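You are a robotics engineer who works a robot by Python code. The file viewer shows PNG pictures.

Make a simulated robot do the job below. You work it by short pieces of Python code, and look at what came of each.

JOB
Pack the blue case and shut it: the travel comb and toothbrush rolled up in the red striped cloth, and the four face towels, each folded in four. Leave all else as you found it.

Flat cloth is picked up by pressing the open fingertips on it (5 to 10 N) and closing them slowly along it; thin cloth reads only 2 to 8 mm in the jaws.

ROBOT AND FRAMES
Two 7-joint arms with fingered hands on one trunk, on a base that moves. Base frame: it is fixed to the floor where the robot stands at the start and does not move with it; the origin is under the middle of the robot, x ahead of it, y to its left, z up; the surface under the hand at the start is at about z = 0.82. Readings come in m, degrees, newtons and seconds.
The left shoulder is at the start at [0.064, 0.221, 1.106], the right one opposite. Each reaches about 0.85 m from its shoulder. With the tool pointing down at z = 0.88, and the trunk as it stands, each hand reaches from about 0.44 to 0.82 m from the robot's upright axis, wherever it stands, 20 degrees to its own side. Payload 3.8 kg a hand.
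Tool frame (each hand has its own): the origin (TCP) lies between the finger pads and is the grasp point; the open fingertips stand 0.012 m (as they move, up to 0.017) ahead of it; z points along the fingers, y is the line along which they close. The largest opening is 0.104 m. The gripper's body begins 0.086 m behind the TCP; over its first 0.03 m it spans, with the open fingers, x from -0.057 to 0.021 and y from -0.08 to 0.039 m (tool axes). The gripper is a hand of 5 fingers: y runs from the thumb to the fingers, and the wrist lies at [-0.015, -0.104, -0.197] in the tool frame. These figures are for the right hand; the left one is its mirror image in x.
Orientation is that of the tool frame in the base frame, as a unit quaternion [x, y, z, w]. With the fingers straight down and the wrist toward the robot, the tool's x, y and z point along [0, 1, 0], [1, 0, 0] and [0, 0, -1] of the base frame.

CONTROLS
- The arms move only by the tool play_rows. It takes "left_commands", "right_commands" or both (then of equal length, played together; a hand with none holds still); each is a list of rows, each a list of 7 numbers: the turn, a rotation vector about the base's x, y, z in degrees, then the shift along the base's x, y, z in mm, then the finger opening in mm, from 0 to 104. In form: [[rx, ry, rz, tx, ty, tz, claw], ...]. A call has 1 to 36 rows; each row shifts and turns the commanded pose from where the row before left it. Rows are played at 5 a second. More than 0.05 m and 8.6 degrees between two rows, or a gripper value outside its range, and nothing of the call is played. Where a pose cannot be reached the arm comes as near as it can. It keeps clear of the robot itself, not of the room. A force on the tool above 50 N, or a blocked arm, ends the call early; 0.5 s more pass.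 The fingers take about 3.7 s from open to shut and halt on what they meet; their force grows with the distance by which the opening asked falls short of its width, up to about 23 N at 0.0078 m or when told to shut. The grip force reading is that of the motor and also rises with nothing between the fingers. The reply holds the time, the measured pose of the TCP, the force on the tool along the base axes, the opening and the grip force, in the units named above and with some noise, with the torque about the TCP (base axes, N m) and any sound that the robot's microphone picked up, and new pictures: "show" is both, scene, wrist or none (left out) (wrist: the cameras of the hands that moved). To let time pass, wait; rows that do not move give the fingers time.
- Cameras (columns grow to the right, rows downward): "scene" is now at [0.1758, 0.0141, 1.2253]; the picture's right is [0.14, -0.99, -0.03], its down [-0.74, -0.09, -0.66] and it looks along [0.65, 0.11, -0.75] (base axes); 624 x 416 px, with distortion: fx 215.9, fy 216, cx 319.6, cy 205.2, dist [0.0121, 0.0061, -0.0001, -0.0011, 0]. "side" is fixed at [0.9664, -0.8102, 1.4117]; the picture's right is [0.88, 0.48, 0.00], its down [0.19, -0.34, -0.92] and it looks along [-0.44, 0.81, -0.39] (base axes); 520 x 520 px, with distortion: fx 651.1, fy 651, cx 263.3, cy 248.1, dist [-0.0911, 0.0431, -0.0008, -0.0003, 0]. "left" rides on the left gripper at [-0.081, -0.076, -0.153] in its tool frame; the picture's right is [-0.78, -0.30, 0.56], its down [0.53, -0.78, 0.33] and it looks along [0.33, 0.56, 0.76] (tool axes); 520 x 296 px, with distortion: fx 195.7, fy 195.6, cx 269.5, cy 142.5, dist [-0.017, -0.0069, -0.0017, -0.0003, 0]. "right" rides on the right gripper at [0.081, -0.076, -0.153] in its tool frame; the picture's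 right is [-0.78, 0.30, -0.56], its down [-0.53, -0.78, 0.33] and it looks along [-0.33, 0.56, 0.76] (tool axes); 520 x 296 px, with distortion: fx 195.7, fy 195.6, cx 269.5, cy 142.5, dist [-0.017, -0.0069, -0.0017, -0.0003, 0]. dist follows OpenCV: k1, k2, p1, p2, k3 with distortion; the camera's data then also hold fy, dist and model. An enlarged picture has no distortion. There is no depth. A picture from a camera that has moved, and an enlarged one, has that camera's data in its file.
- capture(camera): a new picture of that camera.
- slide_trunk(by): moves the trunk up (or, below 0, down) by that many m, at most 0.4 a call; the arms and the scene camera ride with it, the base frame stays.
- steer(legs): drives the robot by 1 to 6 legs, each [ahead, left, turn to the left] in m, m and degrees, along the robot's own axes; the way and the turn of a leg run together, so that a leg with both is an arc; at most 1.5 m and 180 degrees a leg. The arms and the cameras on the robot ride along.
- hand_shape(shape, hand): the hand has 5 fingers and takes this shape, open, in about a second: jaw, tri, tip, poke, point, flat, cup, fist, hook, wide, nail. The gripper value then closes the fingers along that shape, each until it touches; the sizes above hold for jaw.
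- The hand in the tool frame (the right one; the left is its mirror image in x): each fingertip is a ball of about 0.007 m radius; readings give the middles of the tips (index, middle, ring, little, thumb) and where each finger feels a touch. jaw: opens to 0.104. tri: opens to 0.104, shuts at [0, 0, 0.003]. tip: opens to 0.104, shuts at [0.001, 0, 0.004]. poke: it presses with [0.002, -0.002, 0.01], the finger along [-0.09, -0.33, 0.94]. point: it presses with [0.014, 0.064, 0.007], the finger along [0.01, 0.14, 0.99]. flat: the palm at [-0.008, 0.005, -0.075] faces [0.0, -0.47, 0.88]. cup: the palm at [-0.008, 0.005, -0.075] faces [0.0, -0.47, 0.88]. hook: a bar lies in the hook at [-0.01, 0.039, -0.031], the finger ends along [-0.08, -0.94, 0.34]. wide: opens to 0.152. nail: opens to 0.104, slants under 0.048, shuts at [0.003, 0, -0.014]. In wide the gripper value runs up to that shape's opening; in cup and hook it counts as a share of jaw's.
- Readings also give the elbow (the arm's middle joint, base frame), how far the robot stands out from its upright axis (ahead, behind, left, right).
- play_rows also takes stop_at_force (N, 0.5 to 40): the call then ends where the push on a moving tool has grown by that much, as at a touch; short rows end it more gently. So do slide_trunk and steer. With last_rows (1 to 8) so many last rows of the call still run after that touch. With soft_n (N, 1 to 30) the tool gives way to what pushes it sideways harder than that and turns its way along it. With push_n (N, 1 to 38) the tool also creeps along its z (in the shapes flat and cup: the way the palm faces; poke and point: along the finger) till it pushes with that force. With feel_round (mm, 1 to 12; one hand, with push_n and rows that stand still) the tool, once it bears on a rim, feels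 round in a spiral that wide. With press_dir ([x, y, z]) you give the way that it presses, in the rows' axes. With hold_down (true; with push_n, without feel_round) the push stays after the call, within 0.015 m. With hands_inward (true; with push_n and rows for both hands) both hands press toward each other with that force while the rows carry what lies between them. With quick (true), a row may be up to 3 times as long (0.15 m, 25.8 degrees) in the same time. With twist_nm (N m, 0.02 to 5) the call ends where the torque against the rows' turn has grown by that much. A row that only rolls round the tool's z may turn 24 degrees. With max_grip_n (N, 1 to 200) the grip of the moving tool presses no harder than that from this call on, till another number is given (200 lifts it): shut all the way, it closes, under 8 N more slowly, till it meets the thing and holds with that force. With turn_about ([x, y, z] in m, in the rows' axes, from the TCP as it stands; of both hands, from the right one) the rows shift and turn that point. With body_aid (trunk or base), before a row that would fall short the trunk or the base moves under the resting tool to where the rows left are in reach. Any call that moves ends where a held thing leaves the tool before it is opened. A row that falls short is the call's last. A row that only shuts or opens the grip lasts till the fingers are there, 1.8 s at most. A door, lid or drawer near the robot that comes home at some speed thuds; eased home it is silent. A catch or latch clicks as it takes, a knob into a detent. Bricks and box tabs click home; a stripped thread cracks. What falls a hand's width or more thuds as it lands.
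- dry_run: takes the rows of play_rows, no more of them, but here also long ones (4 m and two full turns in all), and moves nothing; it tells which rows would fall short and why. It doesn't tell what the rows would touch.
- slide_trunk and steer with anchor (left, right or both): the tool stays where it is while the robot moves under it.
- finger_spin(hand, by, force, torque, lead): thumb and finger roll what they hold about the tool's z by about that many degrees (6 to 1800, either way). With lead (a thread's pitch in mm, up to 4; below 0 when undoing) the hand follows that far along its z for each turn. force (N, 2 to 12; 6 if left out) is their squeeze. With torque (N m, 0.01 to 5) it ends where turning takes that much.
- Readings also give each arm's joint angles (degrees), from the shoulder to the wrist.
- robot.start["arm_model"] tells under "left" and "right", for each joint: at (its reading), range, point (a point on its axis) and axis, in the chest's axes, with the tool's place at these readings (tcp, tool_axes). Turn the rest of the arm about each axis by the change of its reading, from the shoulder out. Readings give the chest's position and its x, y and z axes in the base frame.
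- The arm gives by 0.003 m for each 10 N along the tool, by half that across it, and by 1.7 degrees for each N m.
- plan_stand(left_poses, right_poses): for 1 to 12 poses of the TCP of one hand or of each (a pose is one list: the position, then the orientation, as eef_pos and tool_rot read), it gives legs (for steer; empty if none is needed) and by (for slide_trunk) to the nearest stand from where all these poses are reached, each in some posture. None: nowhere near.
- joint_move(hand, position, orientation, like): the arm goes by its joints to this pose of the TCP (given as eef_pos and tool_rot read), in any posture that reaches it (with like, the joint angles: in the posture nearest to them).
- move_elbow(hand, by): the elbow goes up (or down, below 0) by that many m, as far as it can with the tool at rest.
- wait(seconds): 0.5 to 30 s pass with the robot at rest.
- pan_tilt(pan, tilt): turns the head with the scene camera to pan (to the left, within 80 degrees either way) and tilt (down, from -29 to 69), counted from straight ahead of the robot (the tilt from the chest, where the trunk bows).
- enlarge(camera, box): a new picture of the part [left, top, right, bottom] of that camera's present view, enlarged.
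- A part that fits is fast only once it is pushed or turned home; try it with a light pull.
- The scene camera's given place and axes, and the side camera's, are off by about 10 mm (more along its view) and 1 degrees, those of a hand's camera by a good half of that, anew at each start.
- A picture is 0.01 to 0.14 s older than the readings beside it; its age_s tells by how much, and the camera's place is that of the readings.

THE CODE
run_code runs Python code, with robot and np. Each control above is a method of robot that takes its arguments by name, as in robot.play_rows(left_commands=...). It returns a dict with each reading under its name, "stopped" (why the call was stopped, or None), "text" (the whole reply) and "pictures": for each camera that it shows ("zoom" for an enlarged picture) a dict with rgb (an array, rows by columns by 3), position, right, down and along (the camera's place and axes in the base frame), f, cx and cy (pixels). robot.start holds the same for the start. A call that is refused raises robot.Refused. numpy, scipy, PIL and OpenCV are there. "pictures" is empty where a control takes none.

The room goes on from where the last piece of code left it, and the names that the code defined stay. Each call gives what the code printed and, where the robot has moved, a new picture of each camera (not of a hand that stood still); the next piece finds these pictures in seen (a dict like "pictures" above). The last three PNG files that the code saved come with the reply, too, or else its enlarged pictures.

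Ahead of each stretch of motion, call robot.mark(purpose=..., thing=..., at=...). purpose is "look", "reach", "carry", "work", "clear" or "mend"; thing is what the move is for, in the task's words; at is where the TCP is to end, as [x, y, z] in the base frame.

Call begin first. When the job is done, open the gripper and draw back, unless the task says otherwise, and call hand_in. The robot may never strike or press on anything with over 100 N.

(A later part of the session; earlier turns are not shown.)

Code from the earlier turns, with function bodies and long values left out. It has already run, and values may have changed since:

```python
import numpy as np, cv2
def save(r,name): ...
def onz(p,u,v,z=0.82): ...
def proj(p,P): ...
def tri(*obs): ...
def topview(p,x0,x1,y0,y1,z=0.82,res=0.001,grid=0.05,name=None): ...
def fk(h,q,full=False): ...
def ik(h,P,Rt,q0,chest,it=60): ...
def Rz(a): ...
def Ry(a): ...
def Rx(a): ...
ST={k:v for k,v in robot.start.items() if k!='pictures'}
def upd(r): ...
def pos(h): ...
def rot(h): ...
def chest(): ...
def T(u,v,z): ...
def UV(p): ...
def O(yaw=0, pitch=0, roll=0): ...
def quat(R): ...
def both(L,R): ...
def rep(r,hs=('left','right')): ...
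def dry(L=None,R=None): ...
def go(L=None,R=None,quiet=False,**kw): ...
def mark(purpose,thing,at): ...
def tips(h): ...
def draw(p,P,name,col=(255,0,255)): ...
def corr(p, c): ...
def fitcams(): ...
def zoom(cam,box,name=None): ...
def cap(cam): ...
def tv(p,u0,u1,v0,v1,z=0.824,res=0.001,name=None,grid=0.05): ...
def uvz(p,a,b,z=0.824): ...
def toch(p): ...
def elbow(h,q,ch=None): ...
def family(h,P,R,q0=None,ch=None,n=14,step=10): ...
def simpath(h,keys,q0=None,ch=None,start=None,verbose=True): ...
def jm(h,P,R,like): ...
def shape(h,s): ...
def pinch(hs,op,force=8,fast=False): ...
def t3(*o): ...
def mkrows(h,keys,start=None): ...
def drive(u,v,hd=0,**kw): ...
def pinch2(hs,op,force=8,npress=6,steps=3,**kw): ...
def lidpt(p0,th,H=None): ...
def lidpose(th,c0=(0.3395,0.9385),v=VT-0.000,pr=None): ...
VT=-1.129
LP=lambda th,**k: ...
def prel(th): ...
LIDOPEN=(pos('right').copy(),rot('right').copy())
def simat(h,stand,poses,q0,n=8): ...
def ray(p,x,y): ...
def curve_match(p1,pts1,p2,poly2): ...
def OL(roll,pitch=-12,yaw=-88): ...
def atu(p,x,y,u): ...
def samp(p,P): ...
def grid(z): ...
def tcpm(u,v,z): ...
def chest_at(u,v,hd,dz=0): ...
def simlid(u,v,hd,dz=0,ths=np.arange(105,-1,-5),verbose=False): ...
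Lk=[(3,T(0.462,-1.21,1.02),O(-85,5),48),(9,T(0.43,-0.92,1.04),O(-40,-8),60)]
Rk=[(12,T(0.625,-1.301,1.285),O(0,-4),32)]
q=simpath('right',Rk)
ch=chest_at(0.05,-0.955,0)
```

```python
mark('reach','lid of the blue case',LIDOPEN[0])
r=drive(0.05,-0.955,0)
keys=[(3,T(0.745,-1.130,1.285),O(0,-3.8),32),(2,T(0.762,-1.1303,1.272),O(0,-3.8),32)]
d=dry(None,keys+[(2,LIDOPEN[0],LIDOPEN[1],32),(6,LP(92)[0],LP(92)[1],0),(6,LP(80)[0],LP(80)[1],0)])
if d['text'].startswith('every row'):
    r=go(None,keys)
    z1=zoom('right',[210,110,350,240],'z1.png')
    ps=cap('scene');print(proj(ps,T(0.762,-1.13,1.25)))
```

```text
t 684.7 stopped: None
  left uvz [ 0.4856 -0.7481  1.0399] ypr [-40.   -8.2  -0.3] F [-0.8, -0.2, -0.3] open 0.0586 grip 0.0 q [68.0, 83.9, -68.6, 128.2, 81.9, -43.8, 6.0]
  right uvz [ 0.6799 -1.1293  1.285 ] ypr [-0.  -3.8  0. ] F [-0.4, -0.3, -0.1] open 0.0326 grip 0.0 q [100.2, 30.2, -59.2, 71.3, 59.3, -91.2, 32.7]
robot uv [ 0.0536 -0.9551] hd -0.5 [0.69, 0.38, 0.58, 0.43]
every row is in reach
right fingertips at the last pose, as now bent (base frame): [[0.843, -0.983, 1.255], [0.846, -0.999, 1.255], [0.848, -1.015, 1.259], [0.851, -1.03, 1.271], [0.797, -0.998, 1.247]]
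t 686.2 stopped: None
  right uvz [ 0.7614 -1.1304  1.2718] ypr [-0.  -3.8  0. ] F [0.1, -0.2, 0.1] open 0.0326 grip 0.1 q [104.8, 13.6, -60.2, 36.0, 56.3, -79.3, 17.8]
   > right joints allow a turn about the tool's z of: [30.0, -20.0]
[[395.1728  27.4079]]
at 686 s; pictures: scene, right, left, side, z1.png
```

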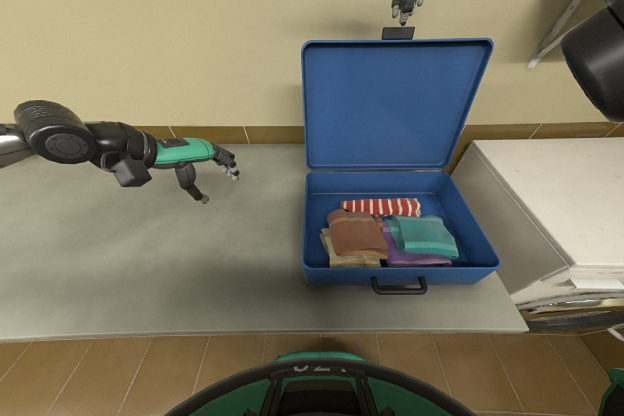

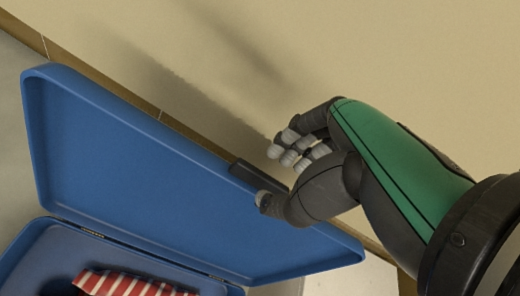

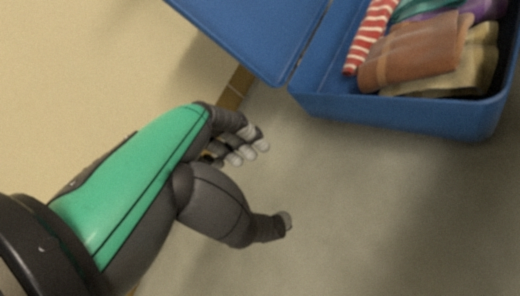

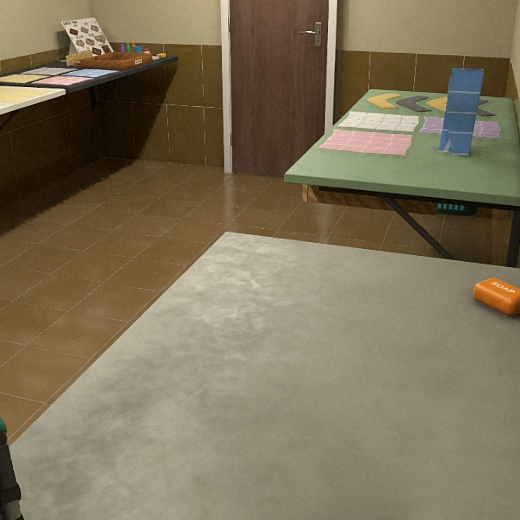

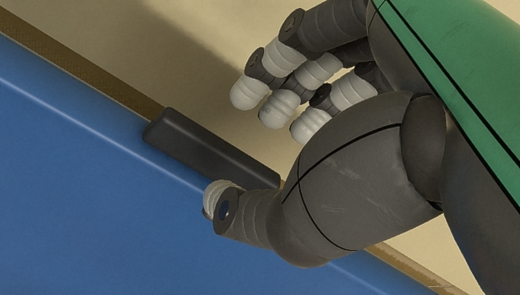

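```python
z2=zoom('scene',[365,0,435,50],'z2.png')
print(np.array([UV(t) for t in tips('right')]).round(4))
for P in (T(0.7614,-1.1303,1.2456),T(0.764,-1.10,1.255),T(0.764,-1.16,1.255)):
    print(proj(z1,P).round(0),proj(z2,P).round(0))
print(proj(z1,tips('right')).round(0),proj(z2,tips('right')).round(0))
```

```text
[[ 0.7858 -1.1239  1.2698]
 [ 0.7853 -1.1418  1.269 ]
 [ 0.7845 -1.1572  1.2729]
 [ 0.7873 -1.1724  1.2843]
 [ 0.736  -1.1307  1.2669]]
[[202. 163.]] [[269. 246.]]
[[158. 119.]] [[159. 199.]]
[[265. 183.]] [[391. 197.]]
[[235.  96.]
 [264. 117.]
 [294. 132.]
 [336. 136.]
 [212. 208.]] [[246. 107.]
 [314. 111.]
 [379.  91.]
 [449.  29.]
 [318. 161.]]
at 686 s; pictures: z2.png
```

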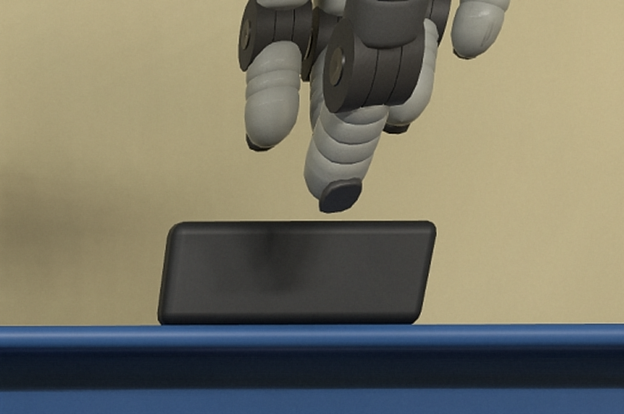

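```python
r=go(None,[(3,LIDOPEN[0],LIDOPEN[1],32)],stop_at_force=5)
if not r['stopped']:
    r=go(None,[(1,None,None,0),(3,None,None,0)],max_grip_n=9)
print(np.array([UV(t) for t in tips('right')]).round(4))
z1=zoom('right',[210,110,350,240],'z1.png')
z2=zoom('scene',[365,0,435,50],'z2.png')
```

```text
t 687.7 stopped: None
  right uvz [ 0.7622 -1.131   1.2454] ypr [ 0.4 -4.   0.6] F [0.2, -0.1, -0.1] open 0.0326 grip 0.1 q [100.6, 16.8, -59.8, 42.4, 55.9, -78.3, 20.1]
   > right joints allow a turn about the tool's z of: [40.0, -30.0]
t 690.0 stopped: None
  right uvz [ 0.7621 -1.1306  1.2453] ypr [ 0.4 -3.8  0.6] F [0.7, 0.2, -0.1] open 0.0077 grip 9.0 q [100.6, 16.8, -59.8, 42.4, 55.9, -78.3, 20.1]
   > left_mean force: [-0.74, -0.35, -0.17]
   > right_mean force: [0.81, -0.04, -0.02]
   > right_touch: [[0.0059, 0.0081, 0.002], [-0.0112, 0.0073, 0.0023], [-0.0275, 0.0094, -0.0019], -, [0.0009, -0.0039, 0.0042]]
   > right joints allow a turn about the tool's z of: [40.0, -30.0]
[[ 0.7758 -1.1264  1.243 ]
 [ 0.774  -1.141   1.2421]
 [ 0.7767 -1.1578  1.246 ]
 [ 0.7721 -1.1734  1.258 ]
 [ 0.7531 -1.1313  1.242 ]]
at 690 s; pictures: scene, right, side, z1.png, z2.png
```

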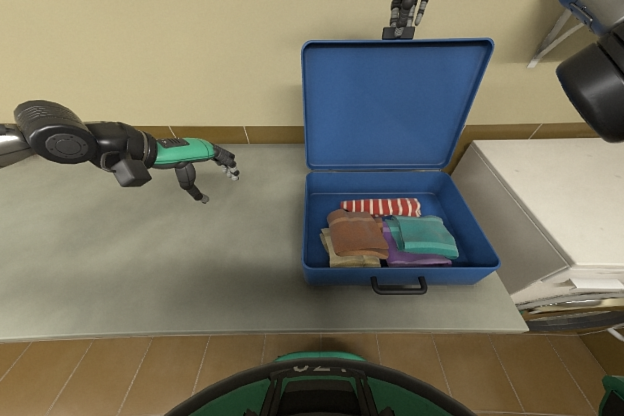

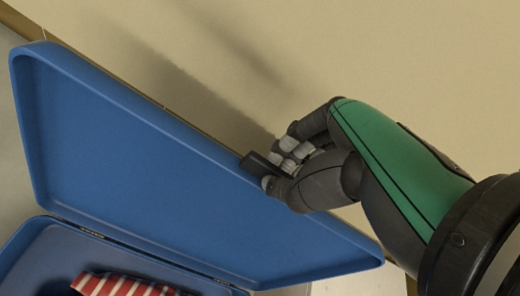

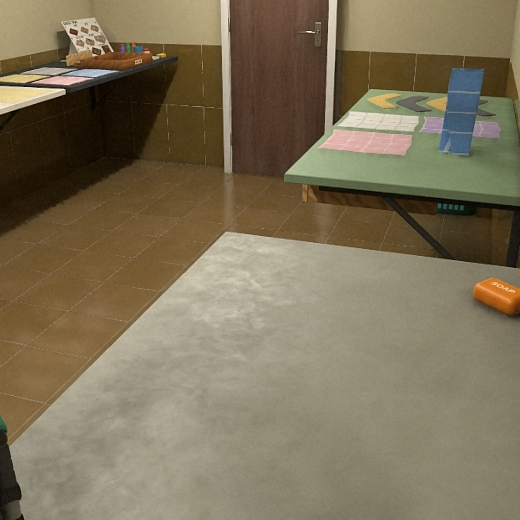

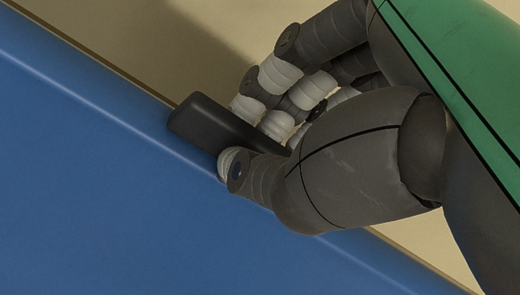

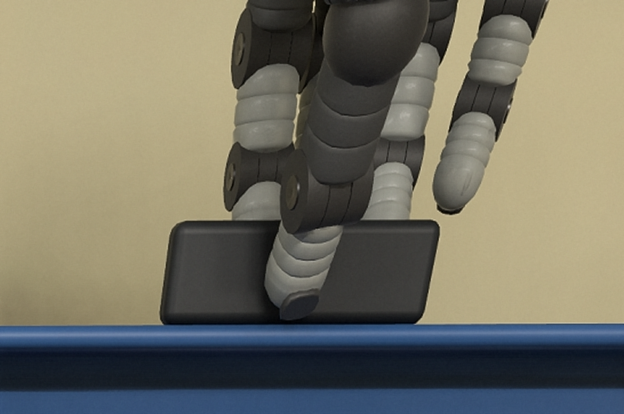

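```python
mark('work','shut the lid of the blue case',LP(0)[0])
keys=[(2,*LP(th),0) for th in (101,96,90.5,85,80)]
r=go(None,keys)
z1=zoom('right',[210,110,350,240],'z1.png')
```

```text
t 692.5 stopped: None
  right uvz [ 0.6203 -1.1298  1.2546] ypr [-0.1 -9.9 -0.3] F [-0.1, -1.2, -1.2] open 0.007 grip 9.0 q [92.0, 43.3, -56.8, 99.0, 57.1, -91.5, 44.7]
   > right_touch: [[0.0051, 0.0061, 0.003], [-0.0111, 0.0063, 0.004], -, -, [-0.0001, -0.0038, 0.0026]]
   > right joints allow a turn about the tool's z of: [120.0, -120.0]
at 693 s; pictures: scene, right, side, z1.png
```

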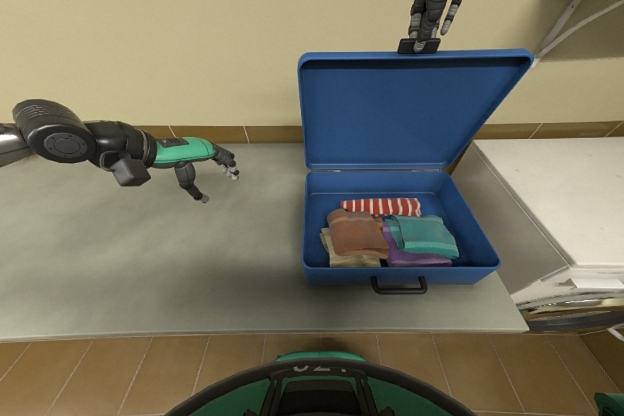

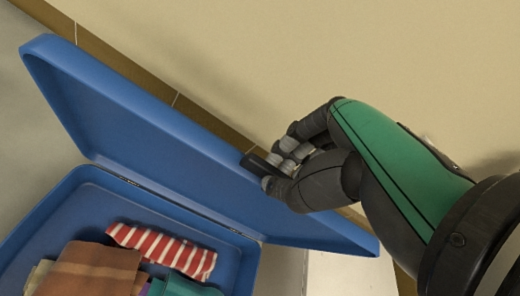

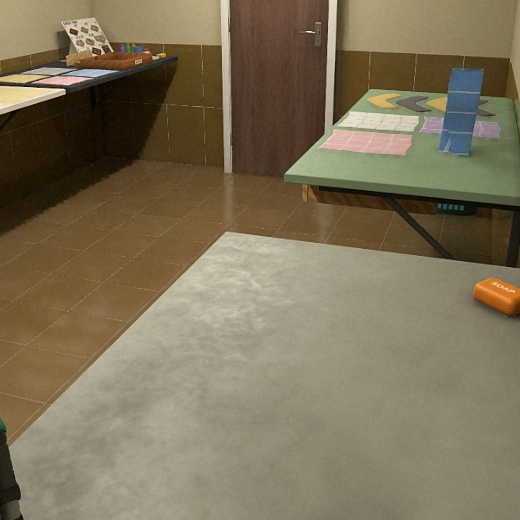

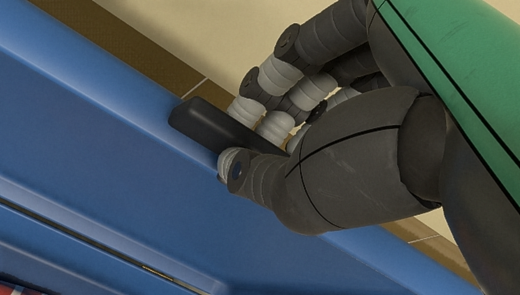

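```python
r=drive(-0.107,-0.953,0,anchor='right')
keys=[(2,*LP(th),0) for th in (75,69,62,55,48,41,34,27,20,14,9)]
d=dry(None,keys+[(3,*LP(3),0),(3,*LP(0),0)])
simpath('right',keys+[(3,*LP(3),0),(3,*LP(0),0)])
z1=zoom('right',[210,110,350,240],'z1.png')
```

```text
t 696.1 stopped: None
  left uvz [ 0.3264 -0.743   1.0398] ypr [-39.6  -8.2  -0.3] F [-0.8, -0.4, -0.1] open 0.0586 grip 0.0 q [68.0, 83.9, -68.6, 128.2, 81.8, -43.8, 6.1]
  right uvz [ 0.6215 -1.1297  1.2548] ypr [  0.  -10.1  -0.1] F [-0.9, 1.5, -2.6] open 0.0077 grip 8.8 q [99.6, 18.6, -60.1, 45.7, 52.5, -73.4, 22.3]
   > right_touch: [[0.0068, 0.007, 0.0035], [-0.0112, 0.0074, 0.0046], -, -, [-0.0001, -0.0034, 0.0033]]
robot uv [-0.102  -0.9483] hd -0.1 [0.77, 0.37, 0.58, 0.37]
every row is in reach
right fingertips at the last pose, as now bent (base frame): [[0.547, -1.038, 0.948], [0.551, -1.055, 0.948], [0.55, -1.073, 0.949], [0.541, -1.089, 0.949], [0.544, -1.046, 0.927]]
right max err 0.0003 lowest elbow 1.068 [ 30.  53. -88. 106. -88. -87. 127.] [ 0.0116 -1.3873  1.0678]
at 696 s; pictures: scene, left, side, z1.png
```

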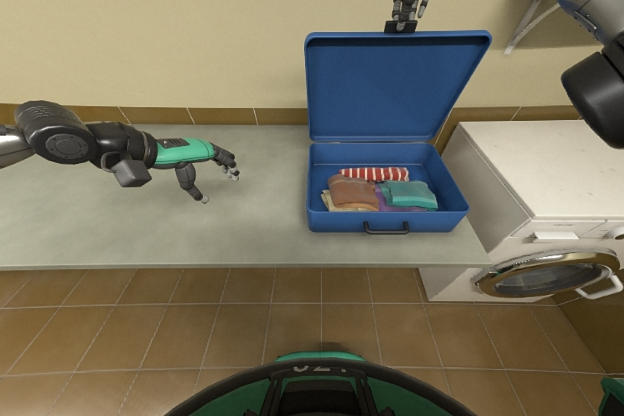

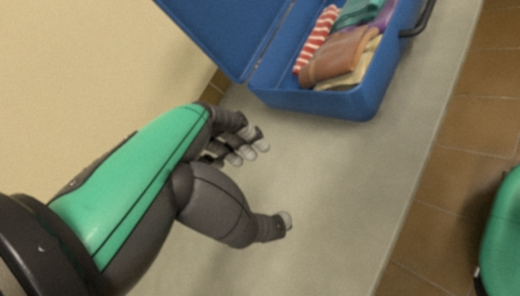

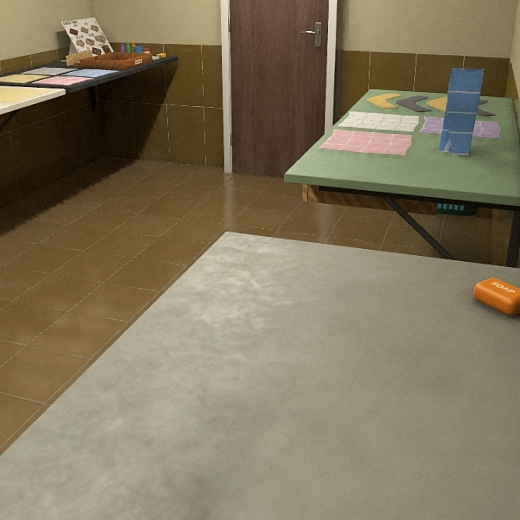

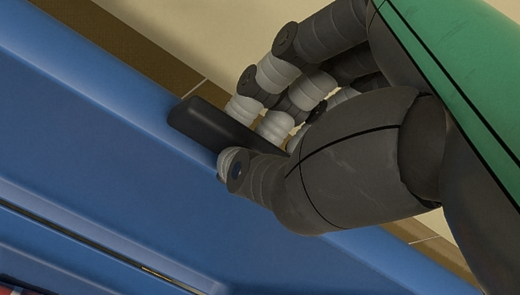

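```python
r=go(None,[(2,*LP(th),0) for th in (75,69,62,55,48,41,35)])
z1=zoom('right',[210,110,350,240],'z1.png')
```

```text
t 700.0 stopped: None
  right uvz [ 0.402  -1.1288  1.1249] ypr [ -0.1 -46.8  -0.1] F [-2.5, 0.5, -0.5] open 0.008 grip 9.4 q [55.9, 68.8, -65.0, 139.1, -7.9, -67.7, 84.1]
   > right_touch: [[0.007, 0.0063, 0.0037], [-0.0107, 0.0065, 0.0039], -, -, [0.0, -0.0037, 0.0024]]
   > right joints allow a turn about the tool's z of: [60.0, -50.0]
at 700 s; pictures: scene, right, side, z1.png
```

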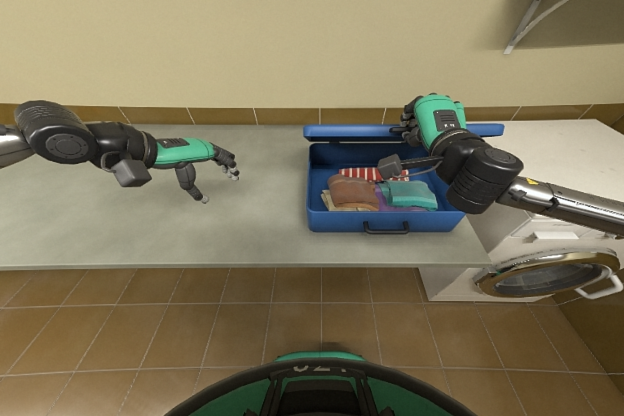

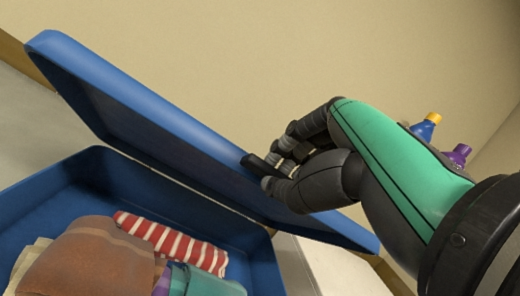

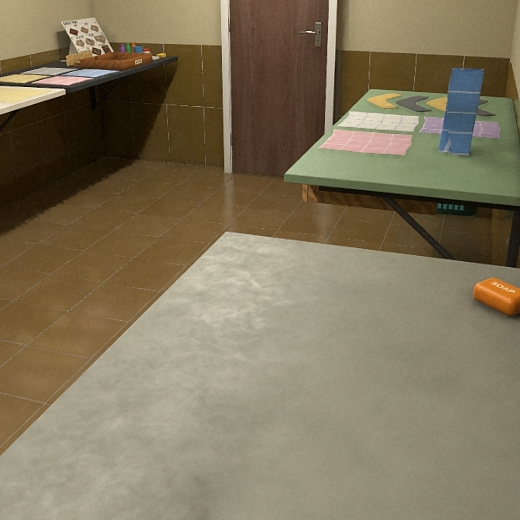

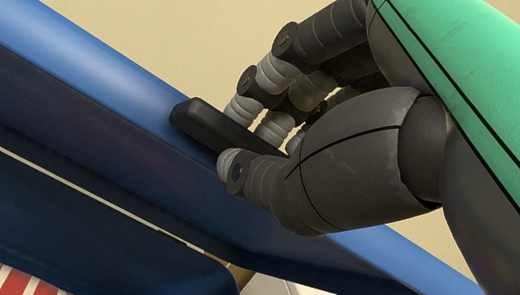

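```python
r=go(None,[(2,*LP(th),0) for th in (28,21,14.5,9)]+[(2,*LP(5),0),(2,*LP(2.5),0)])
if not r['stopped']:
    r=go(None,[(3,*LP(0.3),0),(2,*LP(-0.8),0)],stop_at_force=8)
print(r['text'][-600:])
z1=zoom('right',[210,110,350,240],'z1.png')
z2=zoom('scene',[290,120,490,250],'z2.png')
```

```text
t 702.9 stopped: None
  right uvz [ 0.3356 -1.1289  0.9511] ypr [ -0.4 -75.1   0.6] F [-6.3, -1.3, -1.6] open 0.0077 grip 8.6 q [30.6, 56.3, -87.3, 111.8, -84.6, -84.4, 124.3]
   > right_touch: [[0.0052, 0.0063, 0.0042], [-0.0104, 0.0062, 0.0056], -, -, [-0.0001, -0.0043, 0.0023]]
   > right joints allow a turn about the tool's z of: [150.0, -90.0]
t 704.2 stopped: None
  right uvz [ 0.3351 -1.129   0.9318] ypr [  1.2 -79.   -1.2] F [-7.4, -2.1, -0.1] open 0.009 grip 9.4 q [29.4, 52.2, -87.9, 104.2, -89.1, -87.6, 127.8]
   > right_touch: [[0.0062, 0.0066, 0.0042], [-0.0096, 0.0052, 0.005], -, -, [-0.0002, -0.0036, 0.0013]]
   > right joints allow a turn about the tool's z of: [130.0, -100.0]
   > heard: click
, [0.0005, -0.0099, 0.0021]]
right_touch: [[0.0062, 0.0066, 0.0042], [-0.0096, 0.0052, 0.005], -, -, [-0.0002, -0.0036, 0.0013]]
right_joint angles: [29.4, 52.2, -87.9, 104.2, -89.1, -87.6, 127.8]
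right_elbow: [0.2709, -1.3569, 1.064]
right joints allow a turn about the tool's z of: [130.0, -100.0]
trunk travel left (down, up): [-0.317, 0.139]
robot x, y, heading: [0.0777, -0.9506, 10.7]
stands out: [0.5, 0.37, 0.58, 0.5]
chest position: [0.0599, -0.9554, 1.246]
chest axes: [[0.981, 0.1868, -0.0516], [-0.1871, 0.9823, -0.0003], [0.0506, 0.0099, 0.9987]]
head pan, tilt: [0.1, 45.9]
heard: click
at 704 s; pictures: scene, right, side, z1.png, z2.png
```

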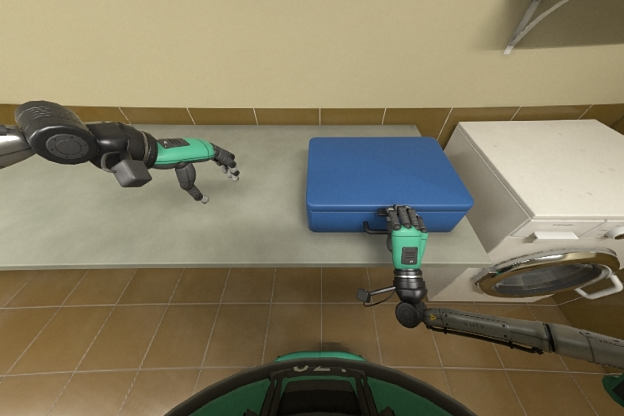

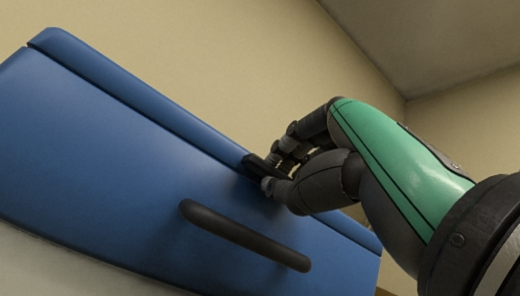

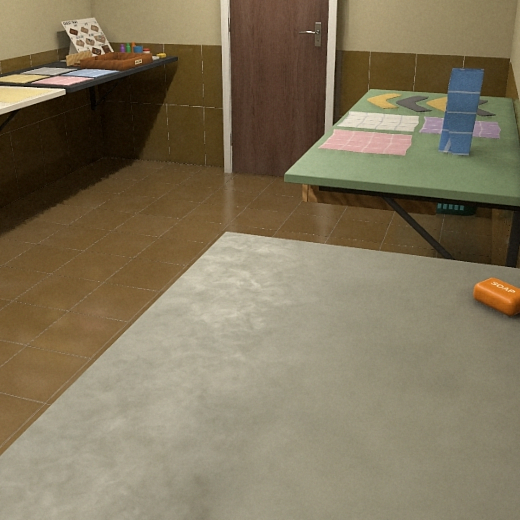

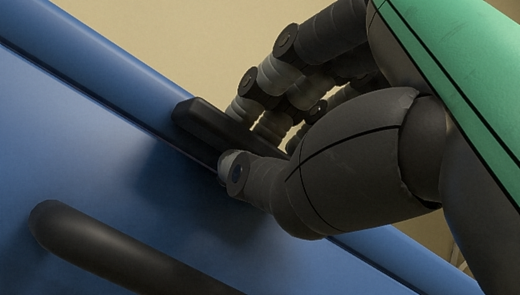

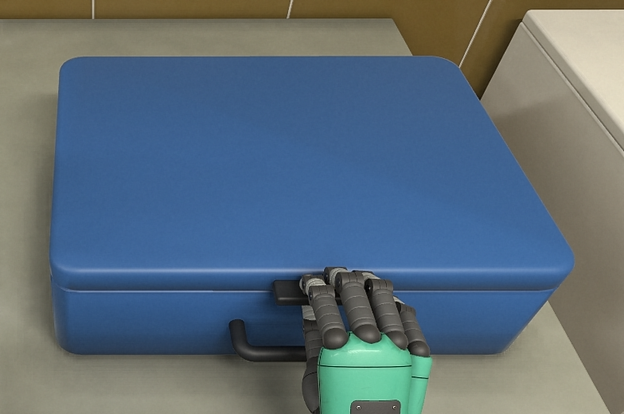

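```python
keys=[(4,T(0.3315,-1.129,0.9335),O(0,-78),26),(3,T(0.295,-1.131,0.942),O(0,-76),28),(6,T(0.262,-1.20,1.02),O(0,-64),55)]
d=dry(None,keys)
simpath('right',keys)
if d['text'].startswith('every row'):
    mark('clear','blue case',keys[-1][1])
    r=go(None,keys,max_grip_n=200)
    z2=zoom('scene',[290,120,490,250],'z2.png')
```

```text
every row is in reach
right fingertips at the last pose, as now bent (base frame): [[0.492, -1.122, 1.029], [0.496, -1.138, 1.029], [0.497, -1.156, 1.032], [0.487, -1.172, 1.034], [0.483, -1.13, 1.011]]
right max err 0.0002 lowest elbow 1.064 [ 28.  87. -88. 141. -77. -80. 125.] [-0.0616 -1.4613  1.2063]
t 708.1 stopped: None
  right uvz [ 0.2656 -1.2006  1.0199] ypr [ -0.  -64.1   0. ] F [0.2, -0.4, -0.4] open 0.0538 grip 0.1 q [26.4, 87.4, -85.6, 140.8, -76.6, -80.0, 125.3]
   > right joints allow a turn about the tool's z of: [50.0, -90.0]
at 708 s; pictures: scene, right, side, z2.png
```

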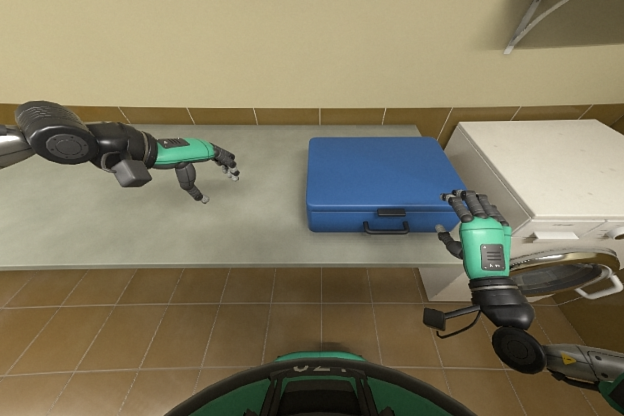

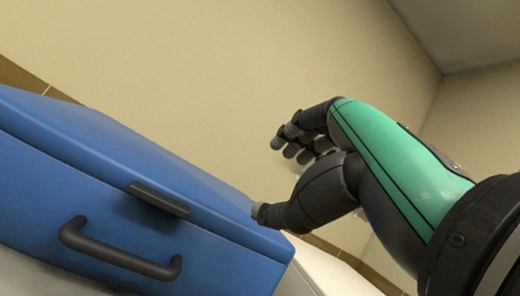

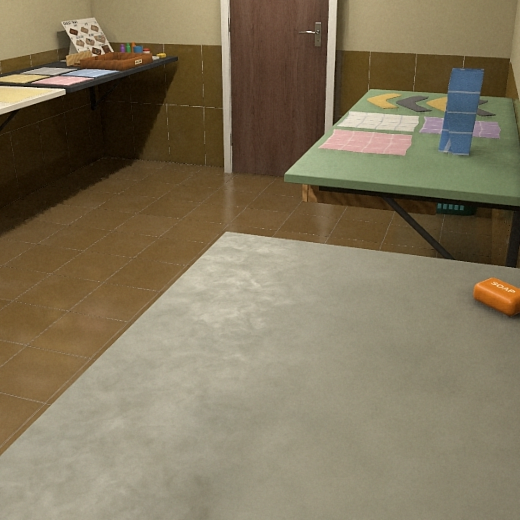

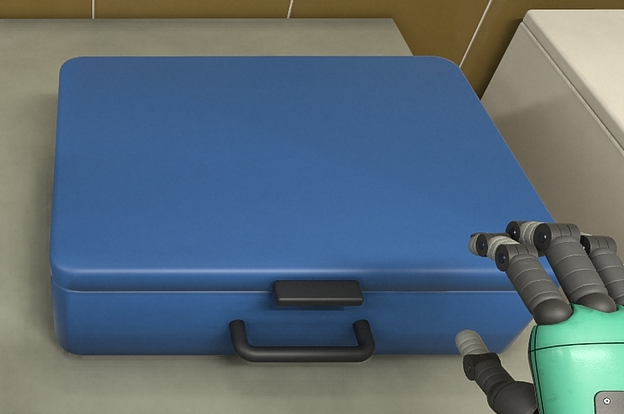

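```python
z1=zoom('right',[0,70,310,296],'z1.png')
z3=zoom('left',[220,0,450,135],'z3.png')
print(ST['left_eef_pos'] if 'left_eef_pos' in ST else '', np.array([UV(t) for t in tips('right')]).round(3))
```

```text
[0.4599, -0.6689, 1.0398] [[ 0.285 -1.195  1.05 ]
 [ 0.284 -1.212  1.049]
 [ 0.281 -1.228  1.051]
 [ 0.271 -1.242  1.059]
 [ 0.253 -1.2    0.987]]
at 708 s; pictures: z1.png, z3.png
```

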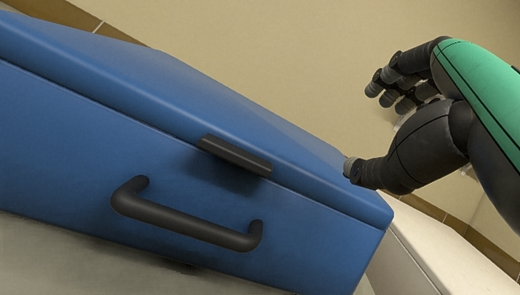

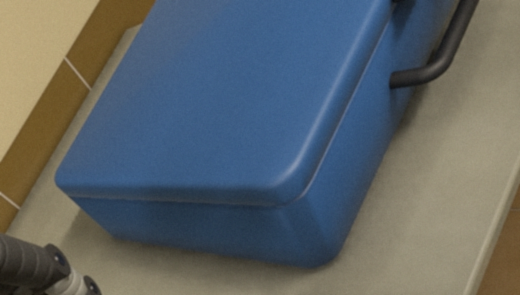

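Request:
hand_in()

```text
Handed in.
```

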